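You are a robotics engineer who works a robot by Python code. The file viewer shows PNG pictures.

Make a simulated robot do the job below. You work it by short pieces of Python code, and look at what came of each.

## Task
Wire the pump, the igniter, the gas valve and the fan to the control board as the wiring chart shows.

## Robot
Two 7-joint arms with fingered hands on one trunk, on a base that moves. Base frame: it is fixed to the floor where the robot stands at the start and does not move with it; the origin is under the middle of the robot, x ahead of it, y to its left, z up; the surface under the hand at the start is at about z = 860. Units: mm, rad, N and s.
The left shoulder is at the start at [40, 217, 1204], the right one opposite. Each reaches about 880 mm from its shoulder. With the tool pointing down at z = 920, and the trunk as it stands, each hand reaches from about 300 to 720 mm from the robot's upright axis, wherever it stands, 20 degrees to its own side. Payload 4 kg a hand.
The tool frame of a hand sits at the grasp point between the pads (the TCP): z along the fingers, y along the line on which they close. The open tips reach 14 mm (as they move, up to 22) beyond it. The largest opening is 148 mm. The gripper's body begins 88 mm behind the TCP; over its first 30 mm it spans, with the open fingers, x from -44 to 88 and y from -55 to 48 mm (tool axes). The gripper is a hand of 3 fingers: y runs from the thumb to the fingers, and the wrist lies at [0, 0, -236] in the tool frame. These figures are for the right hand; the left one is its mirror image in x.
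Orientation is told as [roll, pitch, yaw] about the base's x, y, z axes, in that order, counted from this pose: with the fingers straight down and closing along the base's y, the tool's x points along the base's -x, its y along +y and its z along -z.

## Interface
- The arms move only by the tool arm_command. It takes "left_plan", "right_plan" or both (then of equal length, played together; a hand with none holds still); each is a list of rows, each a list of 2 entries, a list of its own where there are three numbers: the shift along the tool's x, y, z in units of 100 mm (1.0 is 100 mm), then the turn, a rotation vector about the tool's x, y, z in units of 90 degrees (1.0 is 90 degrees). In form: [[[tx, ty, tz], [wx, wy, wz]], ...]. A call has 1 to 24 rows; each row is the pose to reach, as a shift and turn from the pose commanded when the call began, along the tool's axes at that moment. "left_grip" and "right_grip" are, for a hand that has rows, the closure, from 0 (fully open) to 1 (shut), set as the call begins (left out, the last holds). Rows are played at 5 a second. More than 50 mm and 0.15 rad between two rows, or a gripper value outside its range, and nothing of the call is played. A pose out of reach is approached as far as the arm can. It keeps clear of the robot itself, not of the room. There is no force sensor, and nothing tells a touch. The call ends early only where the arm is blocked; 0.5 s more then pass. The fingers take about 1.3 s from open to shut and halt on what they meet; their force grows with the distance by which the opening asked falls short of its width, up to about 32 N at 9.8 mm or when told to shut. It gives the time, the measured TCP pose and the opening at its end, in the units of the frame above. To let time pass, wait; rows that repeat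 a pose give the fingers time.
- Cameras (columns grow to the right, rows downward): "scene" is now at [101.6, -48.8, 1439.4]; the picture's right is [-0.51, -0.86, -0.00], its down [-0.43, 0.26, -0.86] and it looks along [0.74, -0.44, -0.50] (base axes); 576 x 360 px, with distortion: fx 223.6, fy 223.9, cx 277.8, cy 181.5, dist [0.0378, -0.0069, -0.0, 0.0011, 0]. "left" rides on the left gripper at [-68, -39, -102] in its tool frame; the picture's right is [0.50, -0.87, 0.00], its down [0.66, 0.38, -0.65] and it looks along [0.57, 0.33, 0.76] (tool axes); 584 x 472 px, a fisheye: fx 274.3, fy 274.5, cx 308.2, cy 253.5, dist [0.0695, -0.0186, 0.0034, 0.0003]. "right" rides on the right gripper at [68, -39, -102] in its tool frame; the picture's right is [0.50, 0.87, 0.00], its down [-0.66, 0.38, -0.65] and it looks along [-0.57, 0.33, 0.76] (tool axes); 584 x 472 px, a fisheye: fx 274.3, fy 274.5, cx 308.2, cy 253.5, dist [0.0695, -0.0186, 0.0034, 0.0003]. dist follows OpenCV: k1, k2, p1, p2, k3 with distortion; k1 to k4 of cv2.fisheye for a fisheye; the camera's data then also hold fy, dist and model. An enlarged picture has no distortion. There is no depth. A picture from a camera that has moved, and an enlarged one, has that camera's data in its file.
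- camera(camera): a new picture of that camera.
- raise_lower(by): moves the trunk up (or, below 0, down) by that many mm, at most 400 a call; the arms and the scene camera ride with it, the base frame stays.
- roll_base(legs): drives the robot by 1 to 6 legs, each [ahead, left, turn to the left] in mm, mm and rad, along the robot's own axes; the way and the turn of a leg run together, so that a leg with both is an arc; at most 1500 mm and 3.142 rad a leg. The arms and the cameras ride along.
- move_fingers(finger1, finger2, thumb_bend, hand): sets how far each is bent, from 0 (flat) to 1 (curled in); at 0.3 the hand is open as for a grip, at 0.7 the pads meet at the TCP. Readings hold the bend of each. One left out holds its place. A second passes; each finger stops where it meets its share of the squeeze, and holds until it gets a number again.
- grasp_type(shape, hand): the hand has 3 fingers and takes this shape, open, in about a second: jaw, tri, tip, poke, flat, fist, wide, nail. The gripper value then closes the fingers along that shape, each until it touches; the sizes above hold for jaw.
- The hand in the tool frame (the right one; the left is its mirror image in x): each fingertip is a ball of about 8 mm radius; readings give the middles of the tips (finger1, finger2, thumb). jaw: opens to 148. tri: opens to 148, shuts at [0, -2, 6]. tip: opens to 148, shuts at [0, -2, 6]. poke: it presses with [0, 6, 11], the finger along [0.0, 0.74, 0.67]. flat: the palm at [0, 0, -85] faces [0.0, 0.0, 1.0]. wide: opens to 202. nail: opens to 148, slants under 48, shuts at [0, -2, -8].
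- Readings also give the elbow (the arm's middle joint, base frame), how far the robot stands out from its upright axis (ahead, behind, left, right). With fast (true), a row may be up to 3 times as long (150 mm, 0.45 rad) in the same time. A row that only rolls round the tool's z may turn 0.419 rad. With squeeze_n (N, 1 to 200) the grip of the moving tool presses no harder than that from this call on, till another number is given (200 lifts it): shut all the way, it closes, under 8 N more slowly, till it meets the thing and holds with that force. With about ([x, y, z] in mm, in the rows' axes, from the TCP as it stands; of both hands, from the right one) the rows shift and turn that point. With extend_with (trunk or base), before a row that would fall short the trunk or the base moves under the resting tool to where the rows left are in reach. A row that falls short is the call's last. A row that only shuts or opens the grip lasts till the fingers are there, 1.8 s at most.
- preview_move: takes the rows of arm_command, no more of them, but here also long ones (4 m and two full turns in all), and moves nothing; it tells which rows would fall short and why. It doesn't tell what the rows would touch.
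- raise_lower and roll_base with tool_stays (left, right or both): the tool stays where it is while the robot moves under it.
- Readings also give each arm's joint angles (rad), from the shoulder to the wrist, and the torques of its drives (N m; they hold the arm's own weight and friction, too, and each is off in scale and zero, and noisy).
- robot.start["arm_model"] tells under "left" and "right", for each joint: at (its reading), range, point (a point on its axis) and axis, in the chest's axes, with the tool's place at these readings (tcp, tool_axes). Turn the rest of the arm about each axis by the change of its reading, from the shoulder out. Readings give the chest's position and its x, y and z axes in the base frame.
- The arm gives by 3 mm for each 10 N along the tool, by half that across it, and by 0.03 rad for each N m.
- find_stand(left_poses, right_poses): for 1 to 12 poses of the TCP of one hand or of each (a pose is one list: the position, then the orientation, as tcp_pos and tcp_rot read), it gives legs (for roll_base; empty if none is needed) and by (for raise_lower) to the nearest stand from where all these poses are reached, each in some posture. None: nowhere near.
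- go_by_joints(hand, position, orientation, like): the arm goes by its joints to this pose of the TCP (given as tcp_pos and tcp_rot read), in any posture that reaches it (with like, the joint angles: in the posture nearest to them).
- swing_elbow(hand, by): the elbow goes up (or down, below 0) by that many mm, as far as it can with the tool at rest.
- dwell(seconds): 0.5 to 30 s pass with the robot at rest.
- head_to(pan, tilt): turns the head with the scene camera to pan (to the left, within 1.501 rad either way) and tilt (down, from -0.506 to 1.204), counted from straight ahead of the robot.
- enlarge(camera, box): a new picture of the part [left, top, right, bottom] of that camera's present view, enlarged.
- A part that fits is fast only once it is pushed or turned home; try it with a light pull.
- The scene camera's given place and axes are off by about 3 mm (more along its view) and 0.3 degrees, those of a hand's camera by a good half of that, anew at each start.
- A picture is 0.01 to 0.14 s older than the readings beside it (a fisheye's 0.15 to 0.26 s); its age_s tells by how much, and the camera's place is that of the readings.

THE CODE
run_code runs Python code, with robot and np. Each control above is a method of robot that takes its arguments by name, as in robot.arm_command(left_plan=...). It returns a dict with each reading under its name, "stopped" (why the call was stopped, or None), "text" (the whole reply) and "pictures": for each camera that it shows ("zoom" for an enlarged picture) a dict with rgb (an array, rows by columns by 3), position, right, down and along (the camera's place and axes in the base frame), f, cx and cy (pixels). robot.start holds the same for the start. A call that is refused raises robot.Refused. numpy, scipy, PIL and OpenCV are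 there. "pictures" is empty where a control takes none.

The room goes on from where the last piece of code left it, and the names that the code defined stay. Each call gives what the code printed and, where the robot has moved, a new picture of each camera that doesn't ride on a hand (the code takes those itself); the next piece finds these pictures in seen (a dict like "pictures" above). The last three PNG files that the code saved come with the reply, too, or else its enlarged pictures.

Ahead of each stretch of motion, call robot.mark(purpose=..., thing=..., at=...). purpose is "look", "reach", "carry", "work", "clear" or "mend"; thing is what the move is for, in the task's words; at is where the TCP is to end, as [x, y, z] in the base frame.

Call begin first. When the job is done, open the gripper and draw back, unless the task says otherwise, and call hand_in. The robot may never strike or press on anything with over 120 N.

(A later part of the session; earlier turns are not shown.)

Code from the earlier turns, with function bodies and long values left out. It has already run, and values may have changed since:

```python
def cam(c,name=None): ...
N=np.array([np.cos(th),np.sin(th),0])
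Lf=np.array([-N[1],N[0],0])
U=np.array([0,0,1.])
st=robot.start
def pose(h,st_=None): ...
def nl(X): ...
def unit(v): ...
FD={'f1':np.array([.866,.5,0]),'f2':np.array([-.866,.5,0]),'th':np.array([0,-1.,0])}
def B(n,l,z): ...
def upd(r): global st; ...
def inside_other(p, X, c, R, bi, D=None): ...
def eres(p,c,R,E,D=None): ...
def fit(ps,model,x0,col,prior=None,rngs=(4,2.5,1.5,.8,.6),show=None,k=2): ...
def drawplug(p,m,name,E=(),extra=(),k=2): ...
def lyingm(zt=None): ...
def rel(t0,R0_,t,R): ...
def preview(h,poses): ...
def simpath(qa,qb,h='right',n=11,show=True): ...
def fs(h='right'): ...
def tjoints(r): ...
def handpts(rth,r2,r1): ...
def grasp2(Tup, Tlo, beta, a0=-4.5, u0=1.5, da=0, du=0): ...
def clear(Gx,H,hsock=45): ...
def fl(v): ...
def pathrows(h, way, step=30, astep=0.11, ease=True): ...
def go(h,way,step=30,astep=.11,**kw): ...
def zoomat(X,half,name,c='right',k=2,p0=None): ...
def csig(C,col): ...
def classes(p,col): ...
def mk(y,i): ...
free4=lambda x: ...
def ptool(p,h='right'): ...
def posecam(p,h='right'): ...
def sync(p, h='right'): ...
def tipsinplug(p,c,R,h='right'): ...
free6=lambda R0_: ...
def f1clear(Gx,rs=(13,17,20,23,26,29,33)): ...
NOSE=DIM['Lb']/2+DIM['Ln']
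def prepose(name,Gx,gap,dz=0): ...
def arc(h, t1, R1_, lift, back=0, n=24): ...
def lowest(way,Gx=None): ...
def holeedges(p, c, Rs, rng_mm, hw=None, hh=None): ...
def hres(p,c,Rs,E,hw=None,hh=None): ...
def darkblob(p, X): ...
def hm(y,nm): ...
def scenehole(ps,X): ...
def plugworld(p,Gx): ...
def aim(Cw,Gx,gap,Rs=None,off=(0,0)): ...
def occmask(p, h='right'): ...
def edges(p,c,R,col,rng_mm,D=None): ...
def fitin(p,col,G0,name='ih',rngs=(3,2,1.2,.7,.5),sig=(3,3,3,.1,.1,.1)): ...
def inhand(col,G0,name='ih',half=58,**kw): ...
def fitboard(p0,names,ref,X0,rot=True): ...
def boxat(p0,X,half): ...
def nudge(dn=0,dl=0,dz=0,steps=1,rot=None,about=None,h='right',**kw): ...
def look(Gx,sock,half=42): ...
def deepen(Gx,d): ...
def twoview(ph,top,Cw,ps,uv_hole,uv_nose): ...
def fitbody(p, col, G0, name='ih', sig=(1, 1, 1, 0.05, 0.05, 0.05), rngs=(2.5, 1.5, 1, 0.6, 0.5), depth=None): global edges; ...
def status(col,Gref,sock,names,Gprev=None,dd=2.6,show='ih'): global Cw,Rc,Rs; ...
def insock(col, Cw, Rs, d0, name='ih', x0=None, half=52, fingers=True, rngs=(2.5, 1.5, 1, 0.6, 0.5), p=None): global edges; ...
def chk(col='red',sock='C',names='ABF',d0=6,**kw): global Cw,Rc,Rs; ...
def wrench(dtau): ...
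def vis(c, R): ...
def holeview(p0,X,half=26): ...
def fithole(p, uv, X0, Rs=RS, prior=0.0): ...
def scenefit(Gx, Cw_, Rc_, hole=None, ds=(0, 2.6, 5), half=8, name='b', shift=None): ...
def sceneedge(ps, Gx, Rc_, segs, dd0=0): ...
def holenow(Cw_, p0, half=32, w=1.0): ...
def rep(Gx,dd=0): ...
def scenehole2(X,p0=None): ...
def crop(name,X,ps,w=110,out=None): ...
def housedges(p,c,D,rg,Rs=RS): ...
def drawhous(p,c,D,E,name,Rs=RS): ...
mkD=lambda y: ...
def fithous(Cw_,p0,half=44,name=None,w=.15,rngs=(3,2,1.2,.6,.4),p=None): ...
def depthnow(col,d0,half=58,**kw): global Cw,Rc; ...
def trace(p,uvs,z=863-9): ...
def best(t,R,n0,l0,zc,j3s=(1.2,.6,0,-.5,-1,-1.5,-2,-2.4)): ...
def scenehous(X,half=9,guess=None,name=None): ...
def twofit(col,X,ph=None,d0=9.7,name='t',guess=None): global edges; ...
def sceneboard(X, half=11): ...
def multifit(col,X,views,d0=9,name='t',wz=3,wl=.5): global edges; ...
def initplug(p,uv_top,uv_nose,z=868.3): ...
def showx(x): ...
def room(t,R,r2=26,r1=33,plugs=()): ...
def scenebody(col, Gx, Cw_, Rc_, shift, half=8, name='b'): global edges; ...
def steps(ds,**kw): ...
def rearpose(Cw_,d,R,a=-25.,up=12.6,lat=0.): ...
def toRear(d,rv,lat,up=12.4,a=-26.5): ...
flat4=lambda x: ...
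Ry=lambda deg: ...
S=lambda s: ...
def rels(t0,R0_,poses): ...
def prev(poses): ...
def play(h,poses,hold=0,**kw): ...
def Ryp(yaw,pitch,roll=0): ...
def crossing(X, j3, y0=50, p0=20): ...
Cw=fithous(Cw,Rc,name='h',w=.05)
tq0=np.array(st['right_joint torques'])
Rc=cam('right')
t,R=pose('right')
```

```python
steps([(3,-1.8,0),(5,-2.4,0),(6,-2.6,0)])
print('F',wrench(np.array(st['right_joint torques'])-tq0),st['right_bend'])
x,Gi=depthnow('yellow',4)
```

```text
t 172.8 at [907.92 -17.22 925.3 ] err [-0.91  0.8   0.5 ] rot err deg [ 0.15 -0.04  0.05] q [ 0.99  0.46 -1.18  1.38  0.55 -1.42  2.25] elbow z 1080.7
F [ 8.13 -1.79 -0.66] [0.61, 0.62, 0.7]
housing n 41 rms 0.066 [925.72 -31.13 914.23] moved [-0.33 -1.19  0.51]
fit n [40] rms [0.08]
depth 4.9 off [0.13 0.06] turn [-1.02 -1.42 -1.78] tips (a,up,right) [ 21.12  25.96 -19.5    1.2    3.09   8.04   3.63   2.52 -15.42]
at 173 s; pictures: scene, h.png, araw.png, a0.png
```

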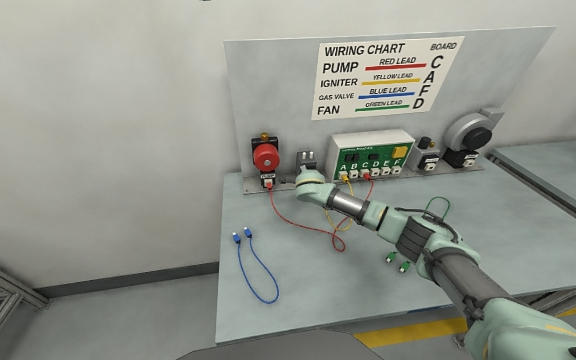

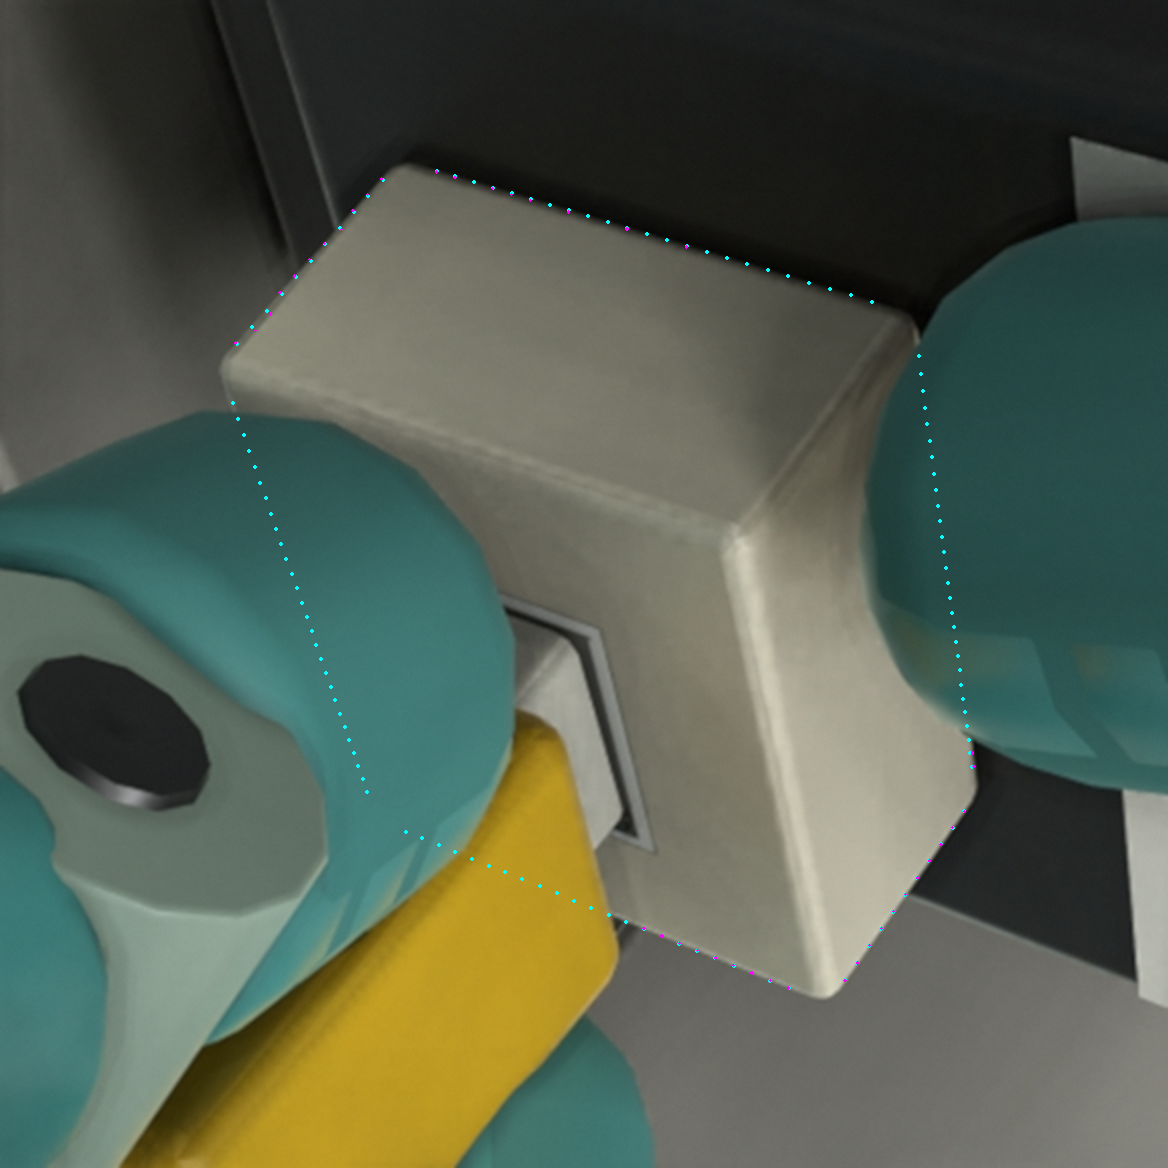

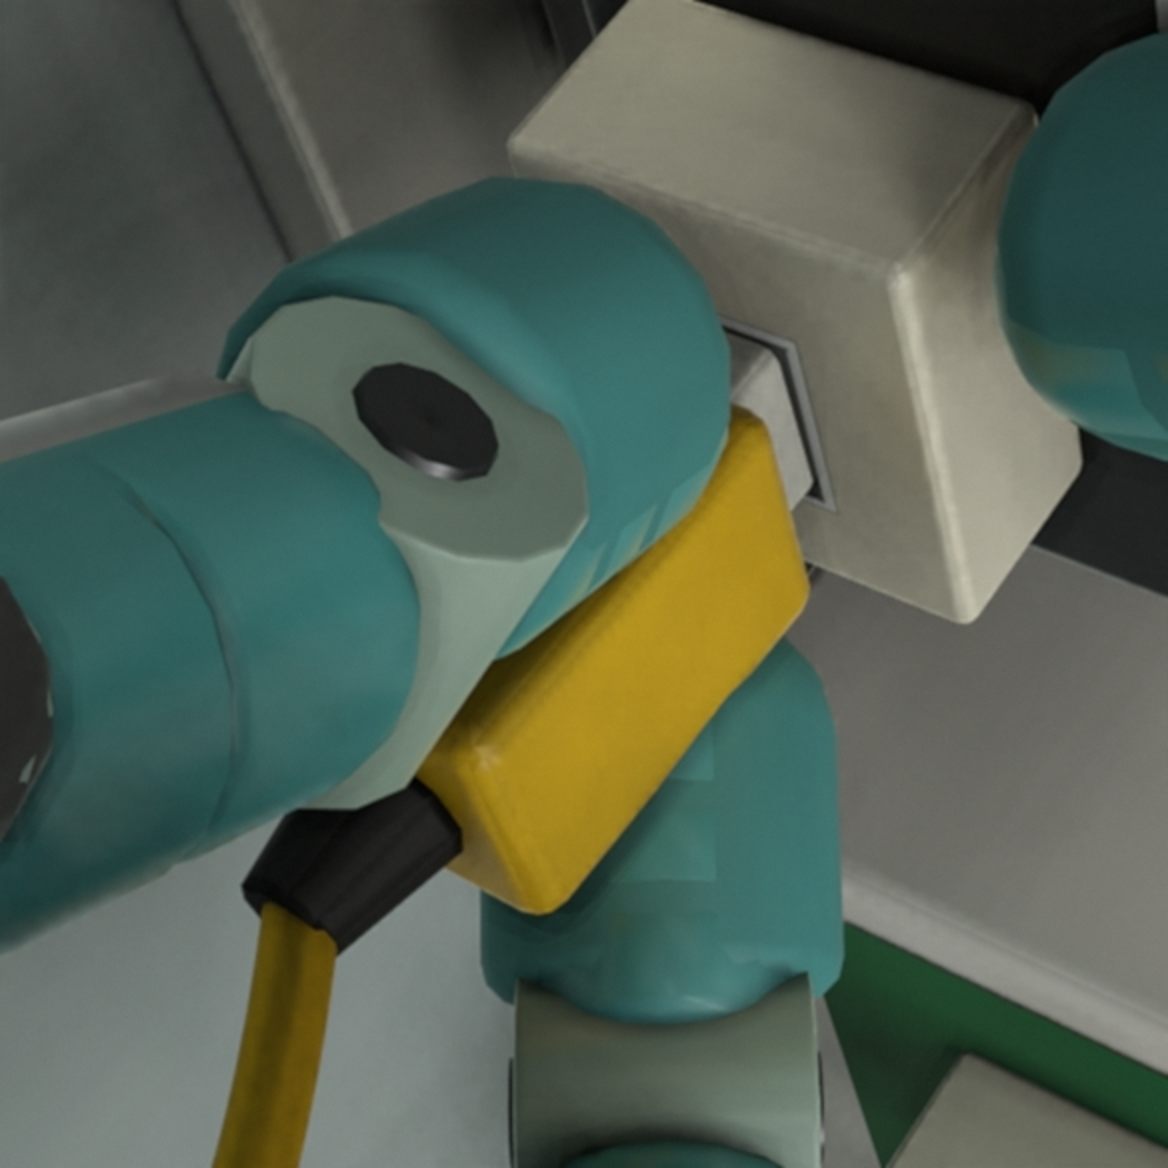

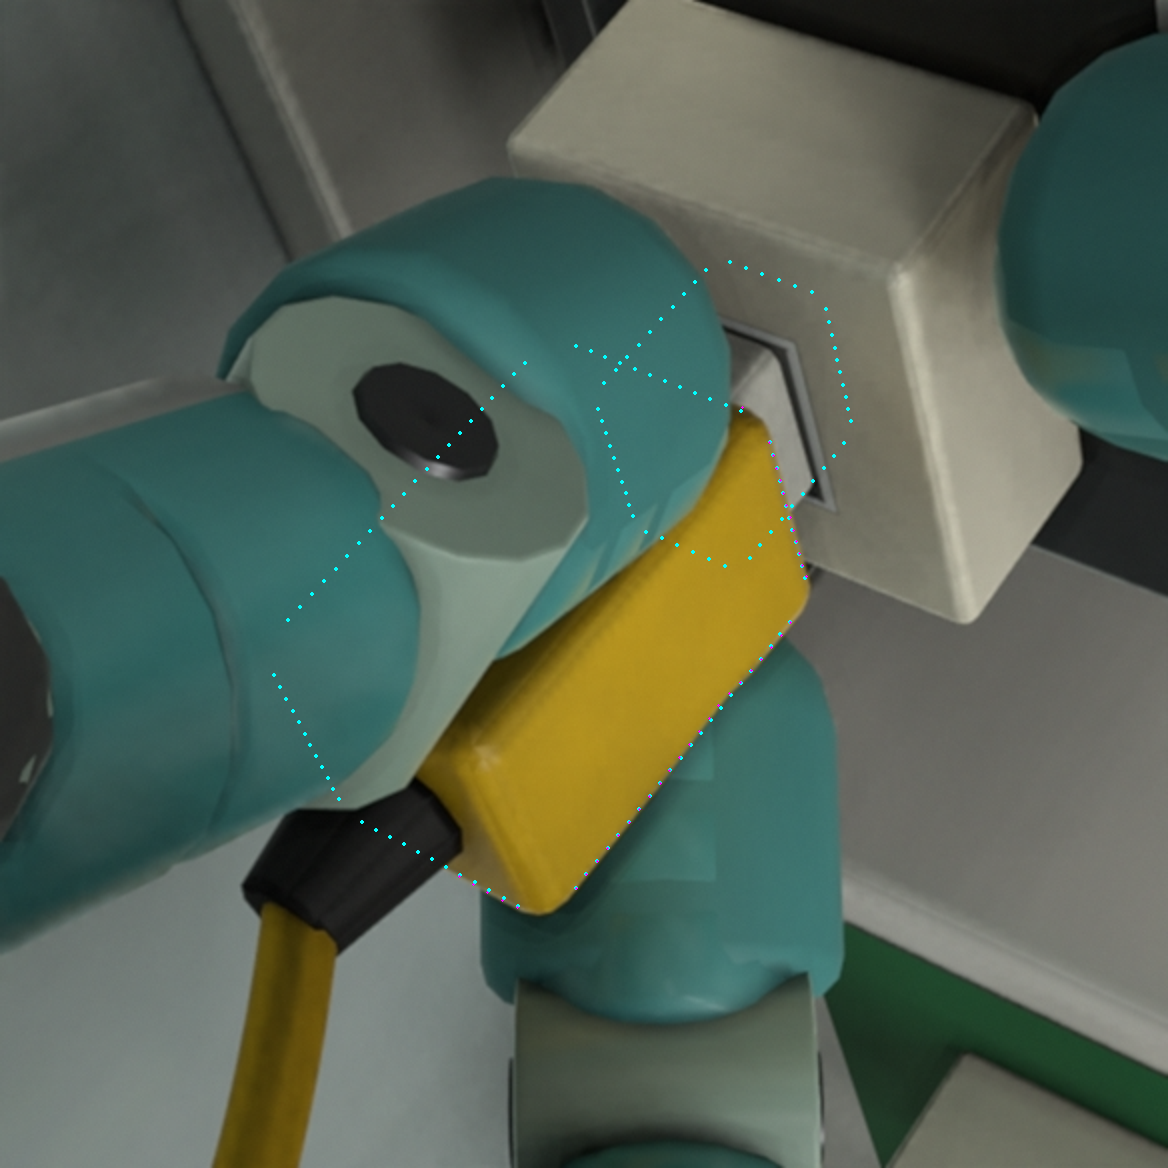

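```python
upd(robot.move_fingers(finger1=0.575,finger2=0.565,hand='right'))
print(st['right_bend'],st['right_fingertips'],'F',wrench(np.array(st['right_joint torques'])-tq0))
x,Gi=depthnow('yellow',4.5)
```

```text
[0.58, 0.57, 0.7] [[27.9, 15.4, 3.9], [-27.1, 12.8, 10.8], [-0.7, -8.9, 8.2]] F [ 9.13 -1.17  1.15]
housing n 64 rms 0.091 [926.58 -30.19 914.77] moved [0.86 0.94 0.54]
fit n [38] rms [0.04]
depth 4.6 off [0.07 0.01] turn [-0.72 -3.19  4.98] tips (a,up,right) [ 27.54  30.71 -19.57  -2.3    2.3   17.61   5.51   0.26 -15.7 ]
at 174 s; pictures: scene, h.png, araw.png, a0.png
```

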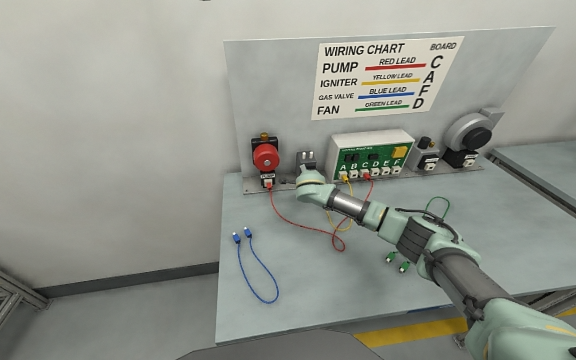

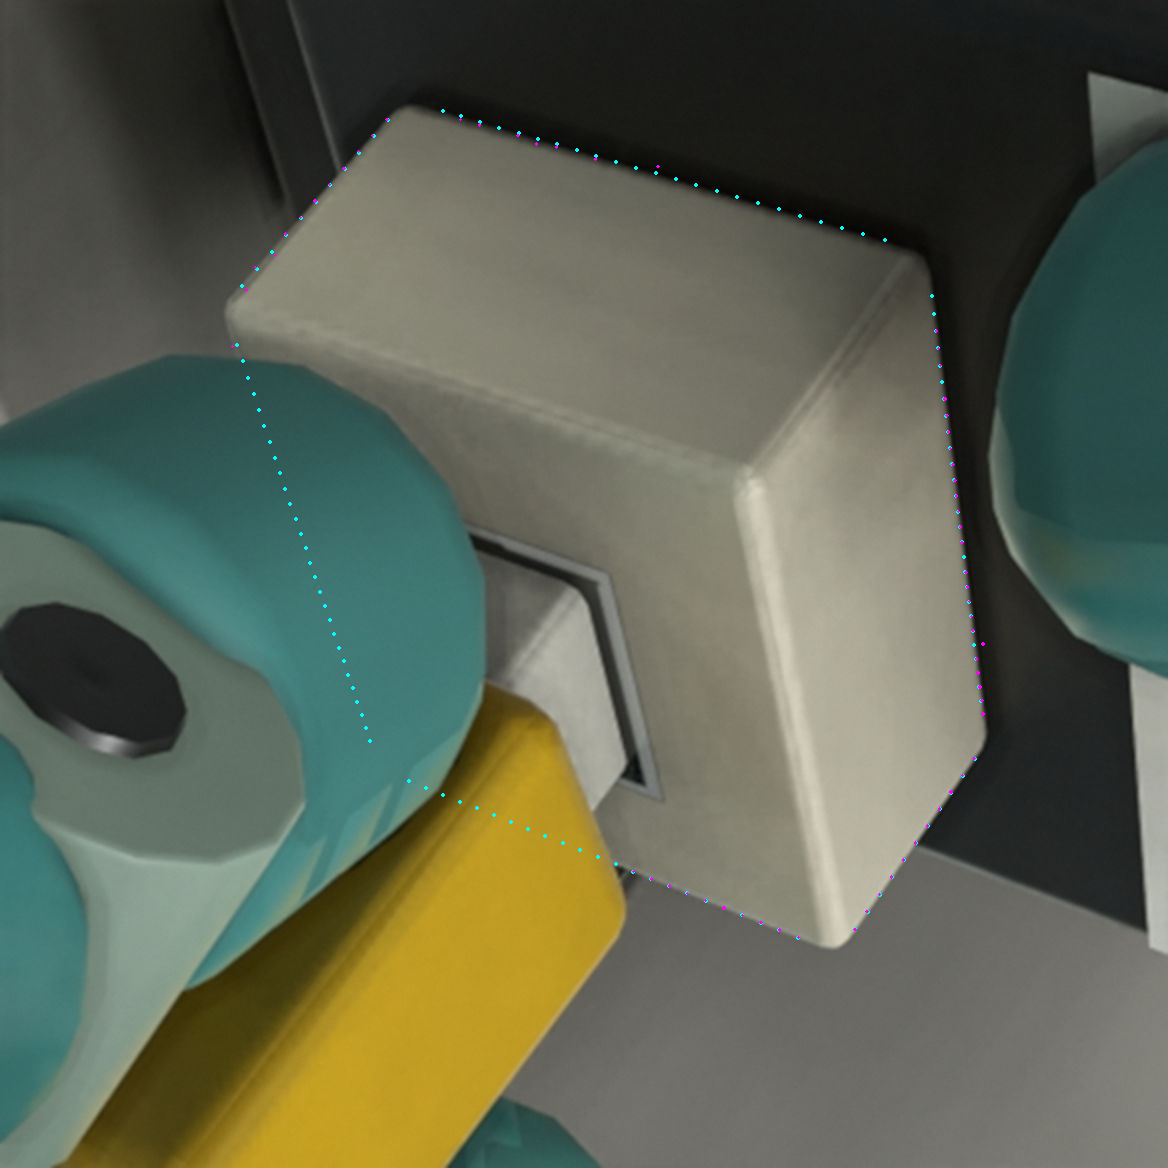

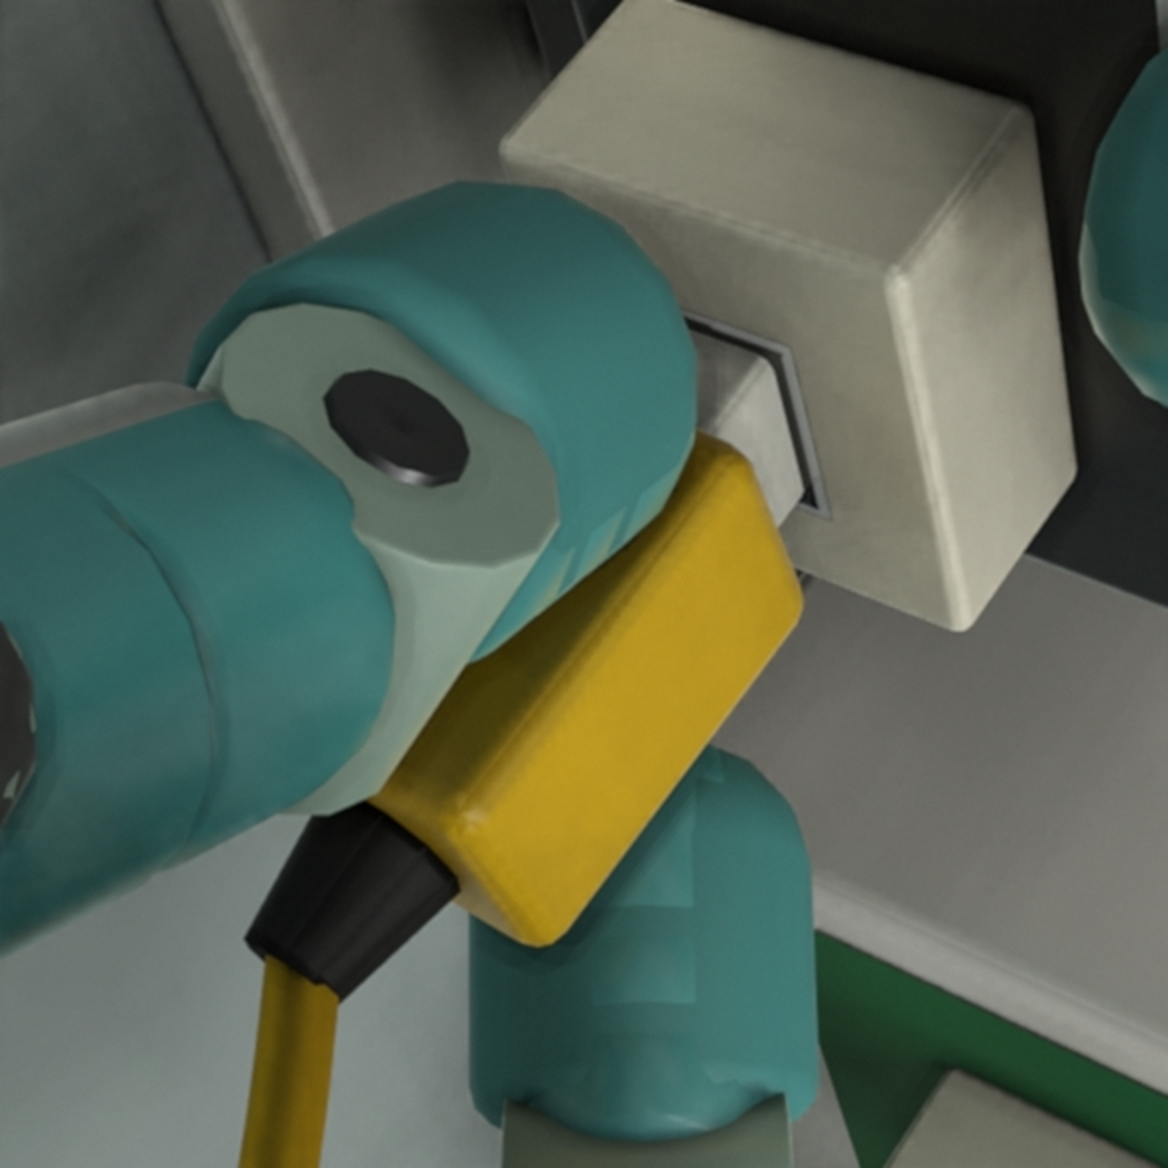

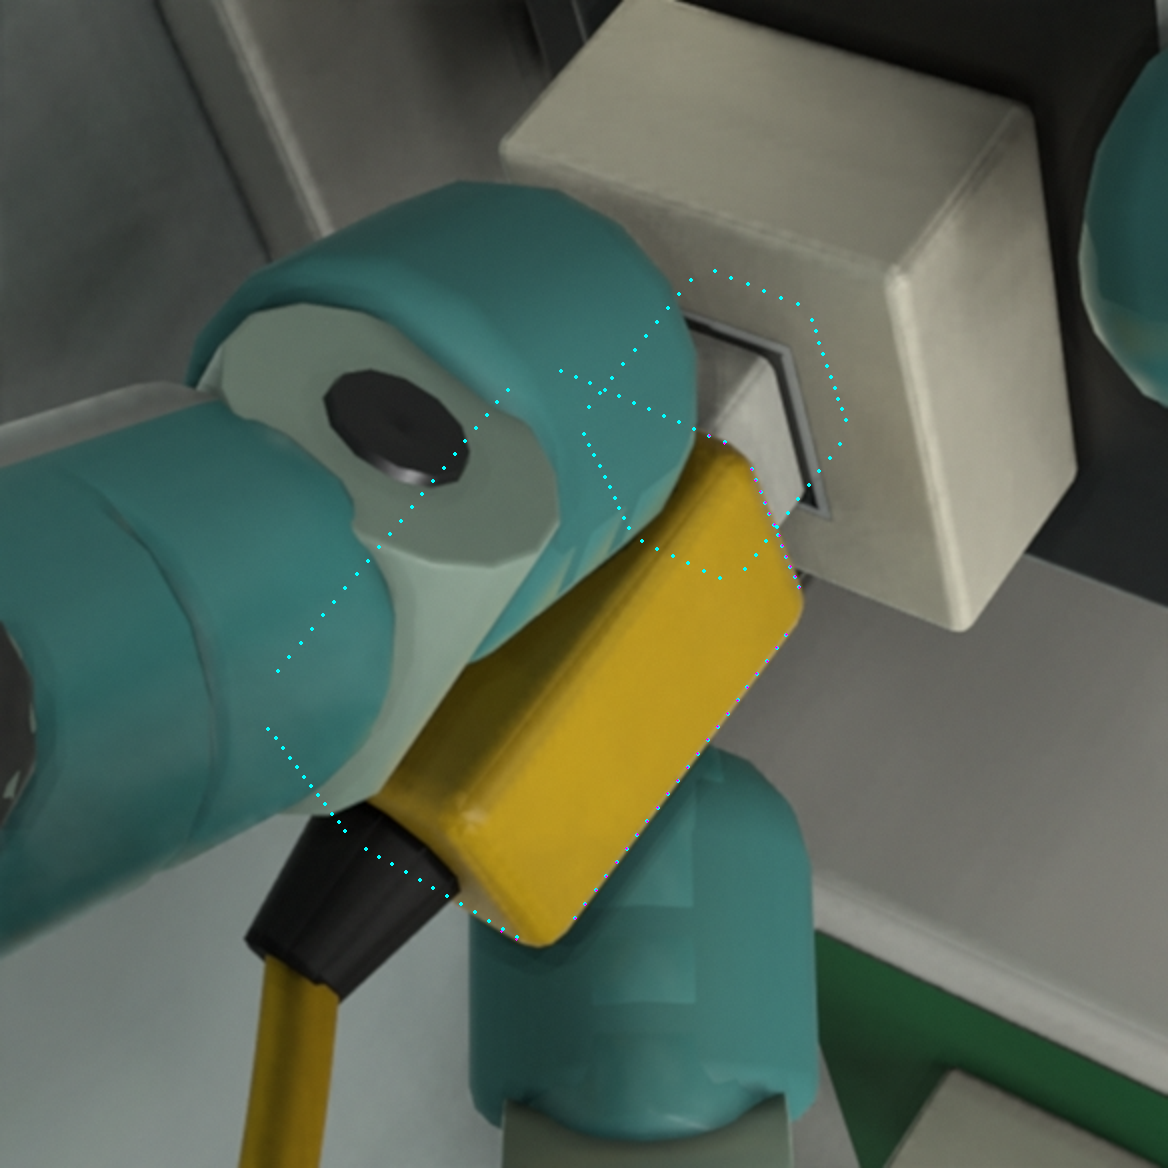

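```python
TT=np.array([0,-5.6,6.2]);T2=FD['f2']*12+[0,0,7.5]
def rear2(d,R,a=-26.,off=(0,0),dist=12.4):
    v=nl(R@(TT-T2));v[0]=0;v=unit(v);k=np.argmax(abs(v));w=v/abs(v[k])*9;w[k]=np.sign(v[k])*dist
    X=Cw+N*(d-NOSE+a)+Lf*(w[1]+off[0])+U*(w[2]+off[1]);return X-R@TT
sync(Rc)
t,R=pose('right');t1=rear2(4.6,R,off=(0,-3));d_=nl(t1-t);print(d_, nl(R@(TT-T2)))
robot.mark(purpose='reach',thing='rear of the yellow plug at the igniter',at=fl(t1))
steps([(d_[0]*.2,1.5,0),(d_[0]*.5,1.5,d_[2]*.4),(d_[0]*.8,1.,d_[2]*.8),(d_[0]*.96,d_[1]*.6,d_[2]),tuple(d_)])
print('F',wrench(np.array(st['right_joint torques'])-tq0))
x,Gi=depthnow('yellow',4.5,half=70)
```

```text
[-30.09  -1.05  -7.71] [ 0.76 15.36 -2.78]
t 175.8 at [880.75 -20.16 917.5 ] err [ 1.25 -0.16 -0.12] rot err deg [-0.22  0.12 -0.25] q [ 0.93  0.5  -1.18  1.51  0.54 -1.5   2.32] elbow z 1071.6
F [-2.51 -0.4   0.31]
housing n 52 rms 0.048 [923.19 -29.56 915.03] moved [-3.39  0.63  0.26]
fit n [57] rms [0.04]
depth 4.9 off [ 0.18 -0.12] turn [ 1.05 -3.35  5.81] tips (a,up,right) [  3.82  23.05 -19.04 -31.75   0.75  18.18 -20.57  -6.03 -15.62]
at 176 s; pictures: scene, h.png, araw.png, a0.png
```

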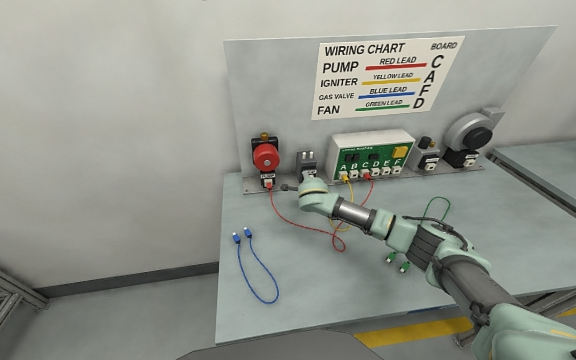

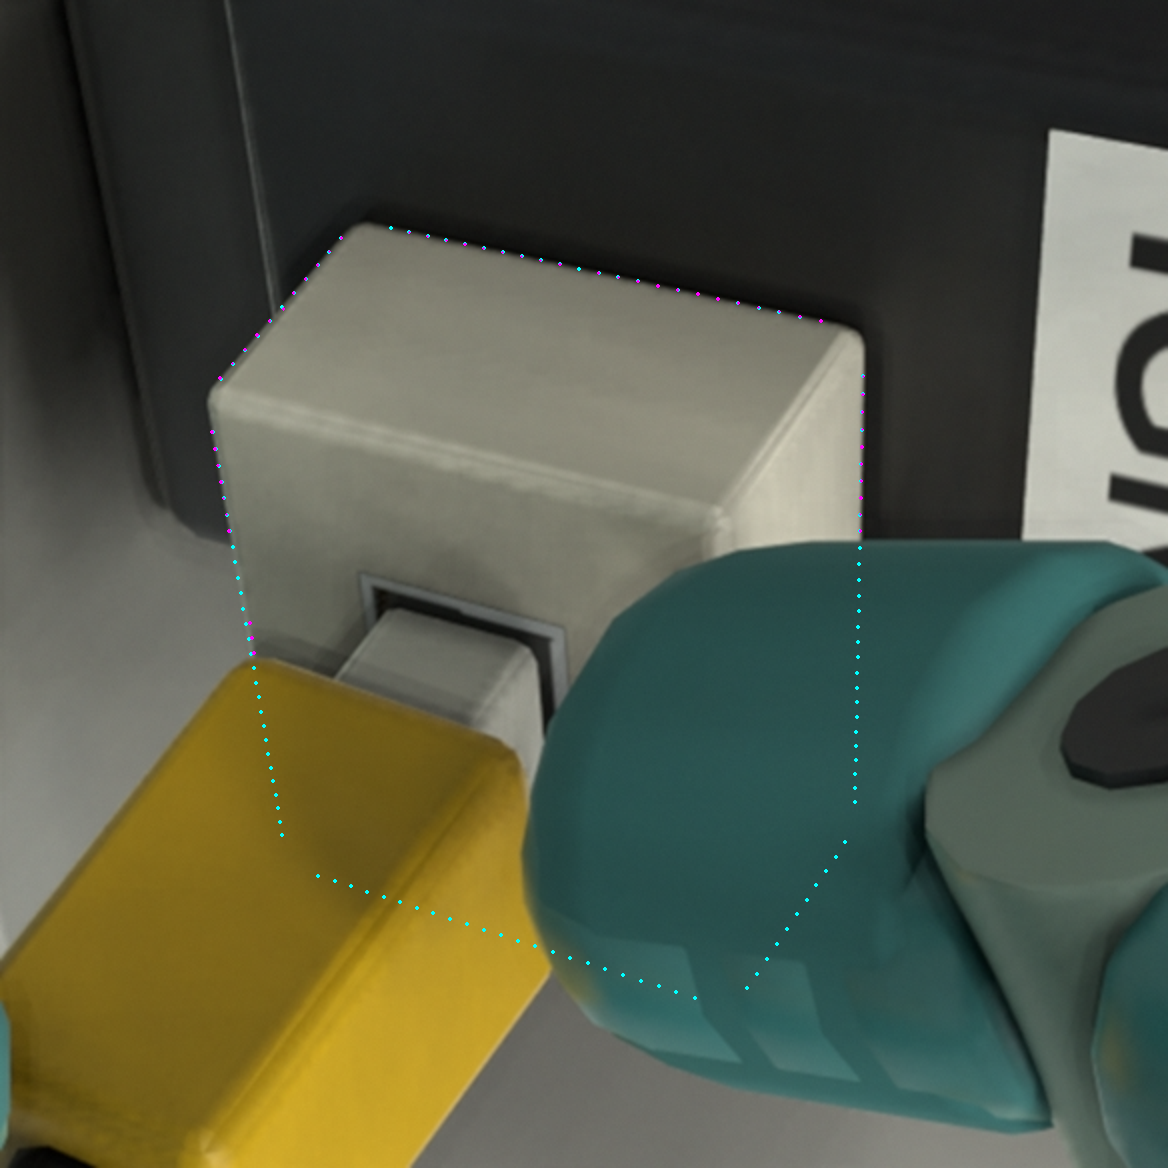

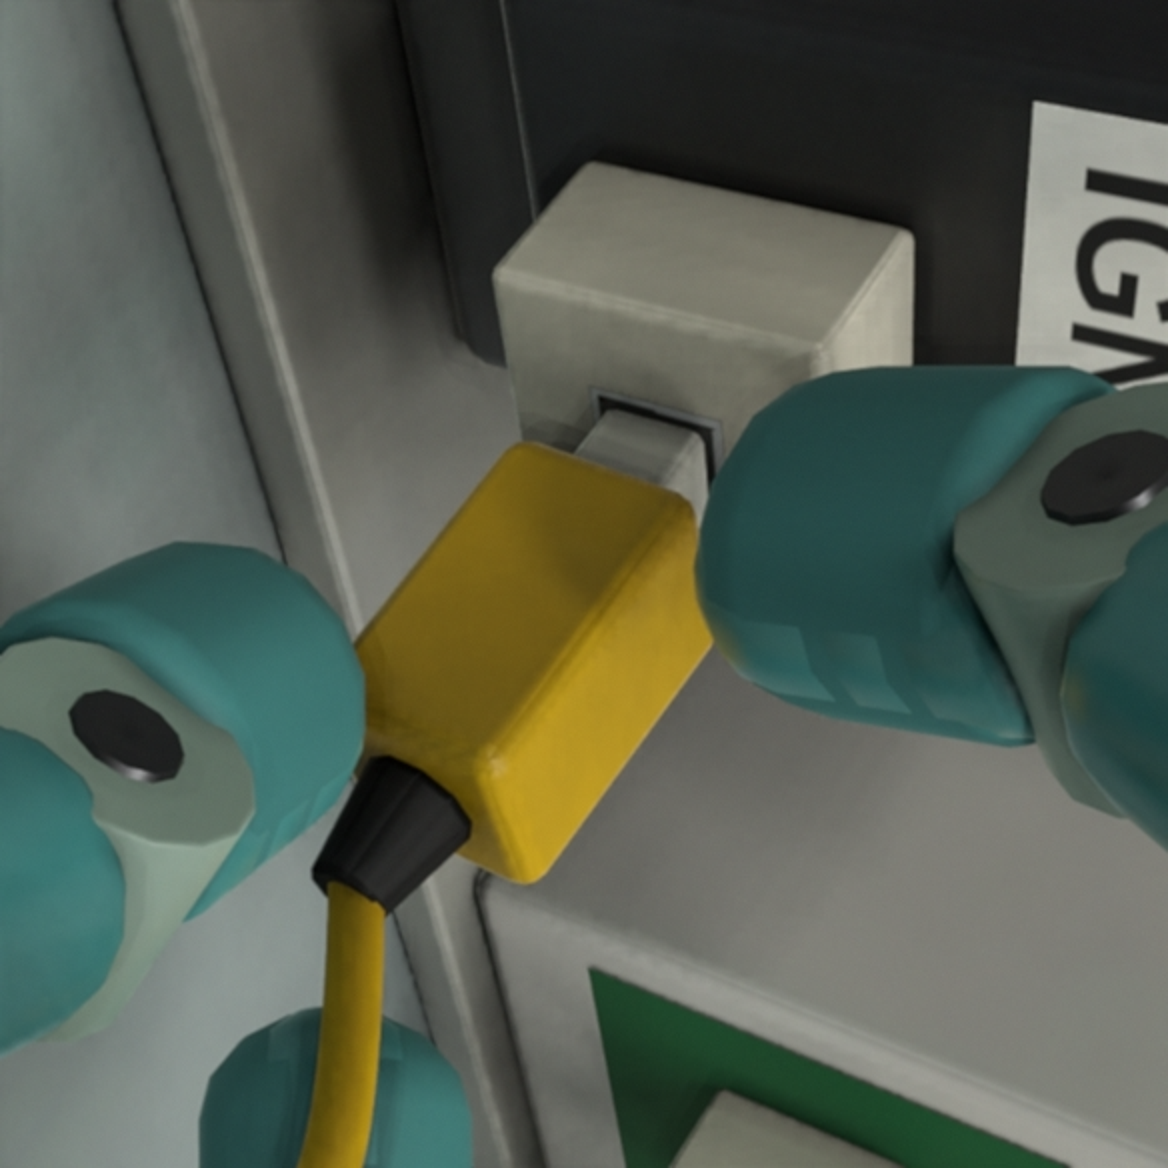

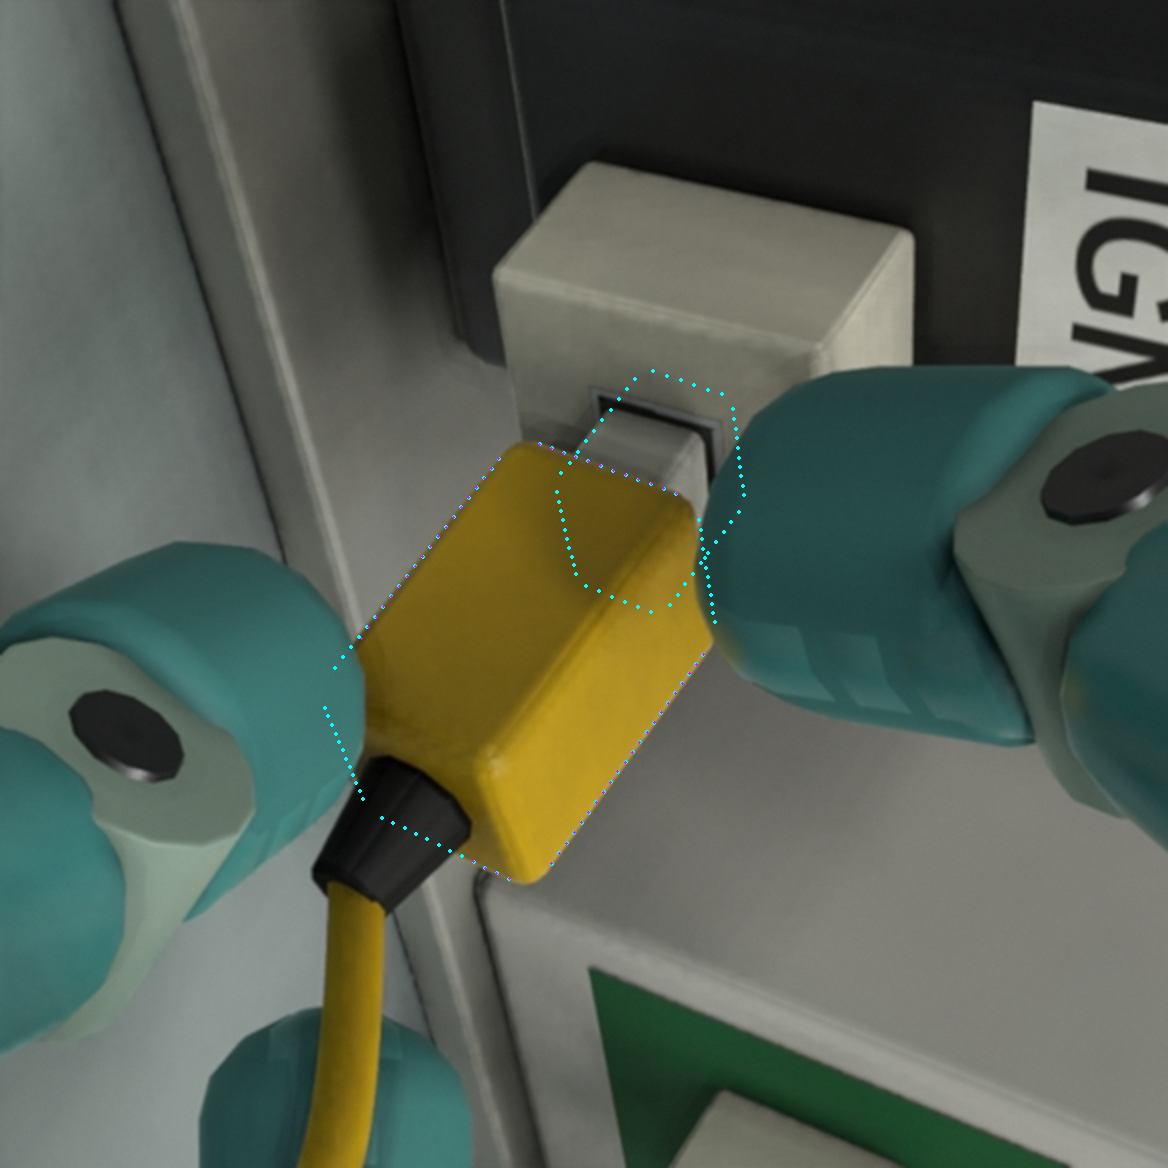

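```python
sync(Rc)
steps([(-3,.5,2),(-4.5,.5,4.2)])
upd(robot.move_fingers(finger2=0.685,hand='right'))
print(st['right_bend'],st['right_fingertips']);tq1=np.array(st['right_joint torques'])
x,Gi=depthnow('yellow',4.8,half=70)
```

```text
t 176.7 at [874.78 -19.19 921.5 ] err [-1.45  1.21 -0.78] rot err deg [0.06 0.06 0.07] q [ 0.93  0.51 -1.17  1.54  0.55 -1.53  2.33] elbow z 1070.9
[0.57, 0.67, 0.7] [[28.1, 16.0, 6.5], [-12.4, 5.4, 6.3], [-0.7, -8.9, 8.2]]
housing n 54 rms 0.018 [924.43 -29.68 915.64] moved [ 1.24 -0.12  0.62]
fit n [62] rms [0.03]
depth 5.6 off [ 0.06 -0.38] turn [-1.21 -4.22  3.84] tips (a,up,right) [ -1.86  28.65 -18.57 -30.45   5.72   1.66 -26.59  -0.18 -15.52]
at 178 s; pictures: scene, h.png, araw.png, a0.png
```

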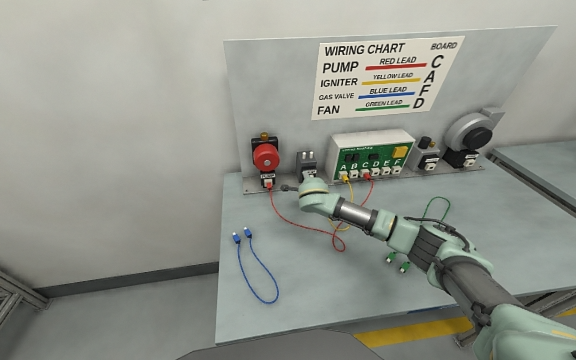

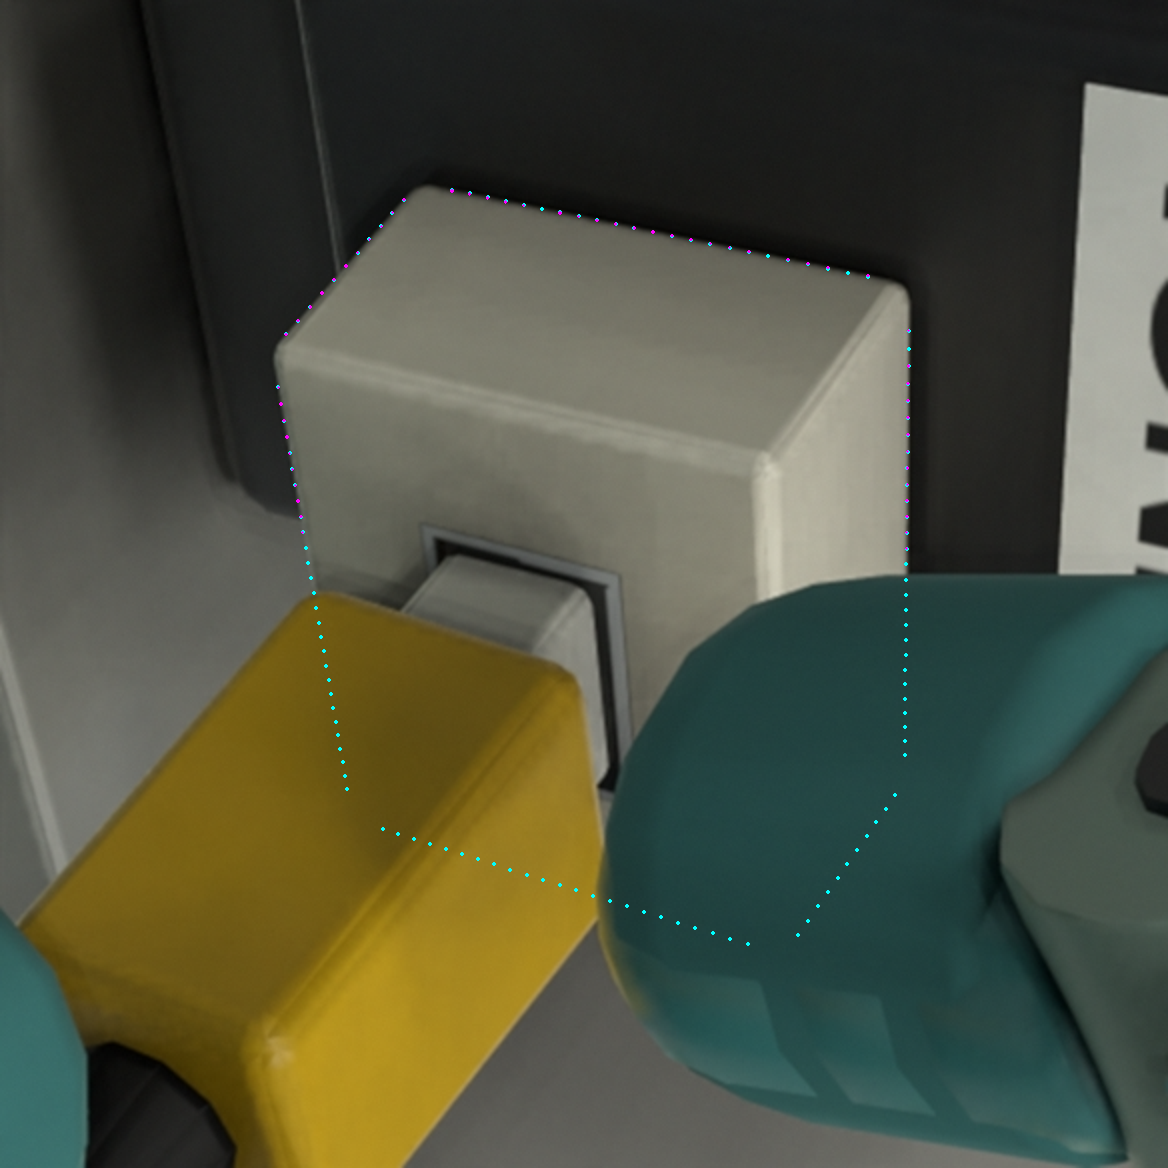

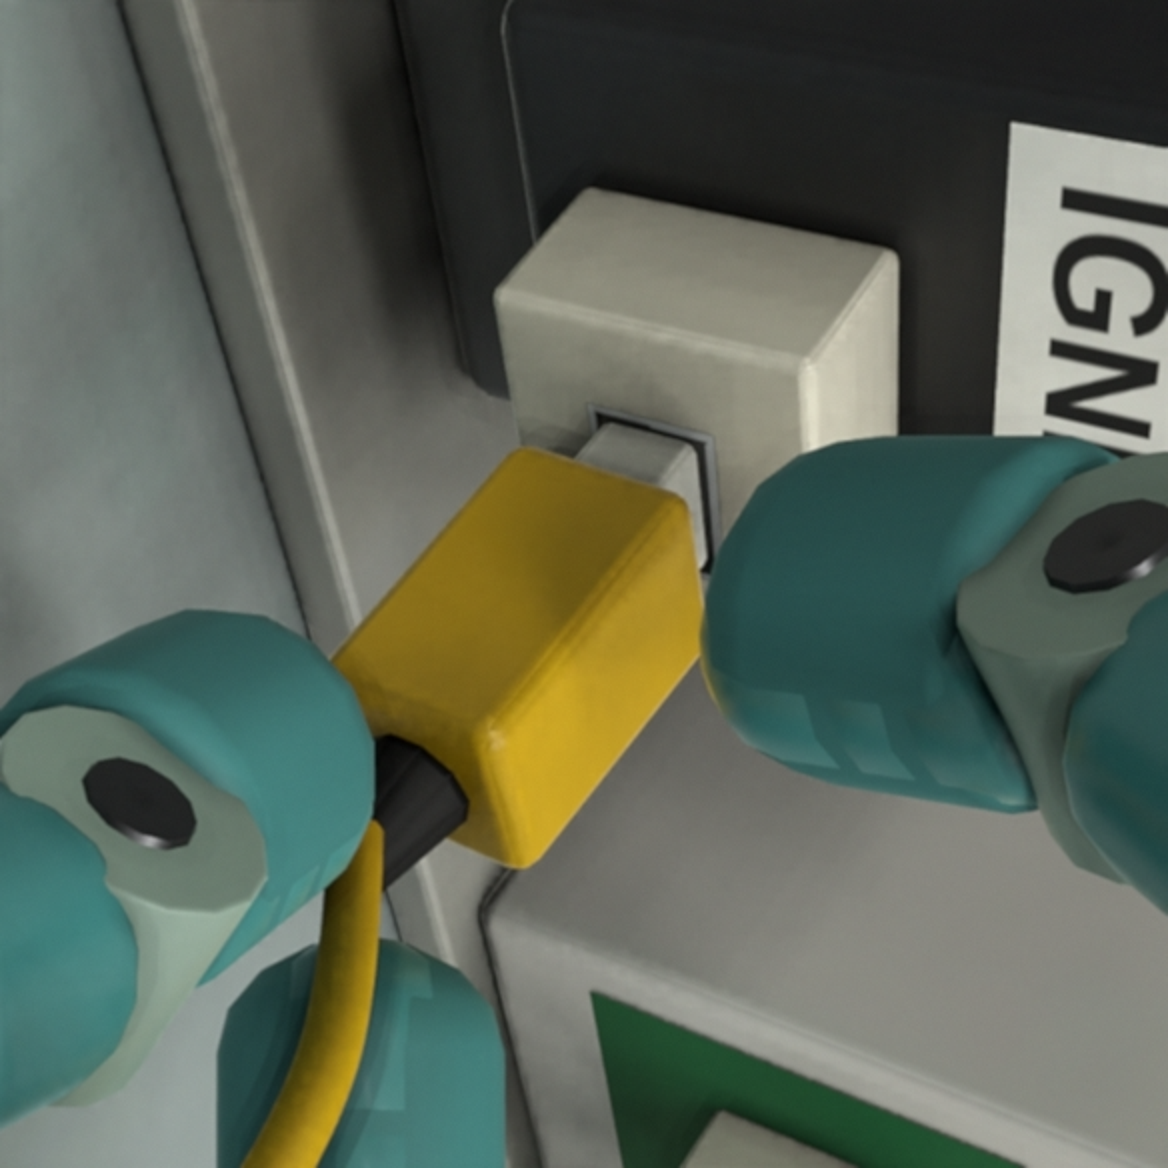

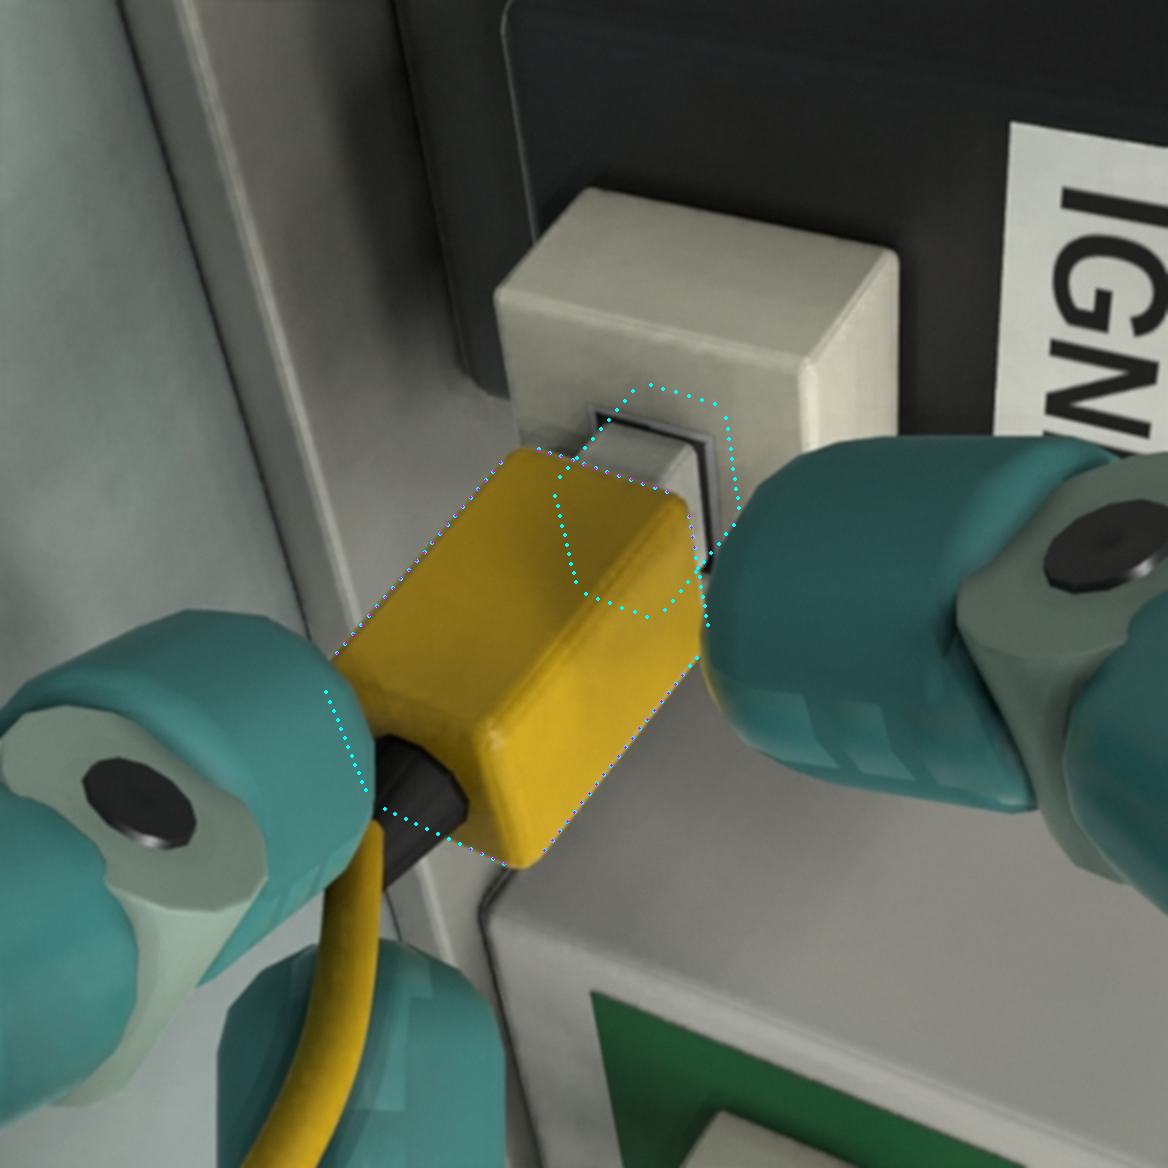

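```python
sync(Rc)
robot.mark(purpose='work',thing='yellow plug home in the igniter socket',at=fl(pose('right')[0]+B(17,0,1.5)))
steps([(3,0,.7),(6,.2,1.2),(9,.3,1.5),(12,.3,1.5),(15,.3,1.5),(17,.3,1.5)])
print('F',wrench(np.array(st['right_joint torques'])-tq0),st['right_bend'])
x,Gi=depthnow('yellow',9,half=62)
```

```text
t 179.2 at [888.75 -19.98 923.3 ] err [-5.07  0.15 -0.97] rot err deg [-0.09  0.09 -0.19] q [ 0.97  0.49 -1.2   1.47  0.56 -1.49  2.31] elbow z 1081.0
F [ 9.65  0.97 -1.18] [0.57, 0.68, 0.7]
housing n 54 rms 0.076 [926.41 -31.39 914.42] moved [ 1.98 -1.71 -1.23]
fit n [62] rms [0.03]
depth 9.0 off [ 0.45 -0.14] turn [-0.98 -2.38 -2.37] tips (a,up,right) [  3.29  29.56 -16.86 -21.63   6.45   5.62 -20.4    0.34 -12.43]
at 179 s; pictures: scene, h.png, araw.png, a0.png
```

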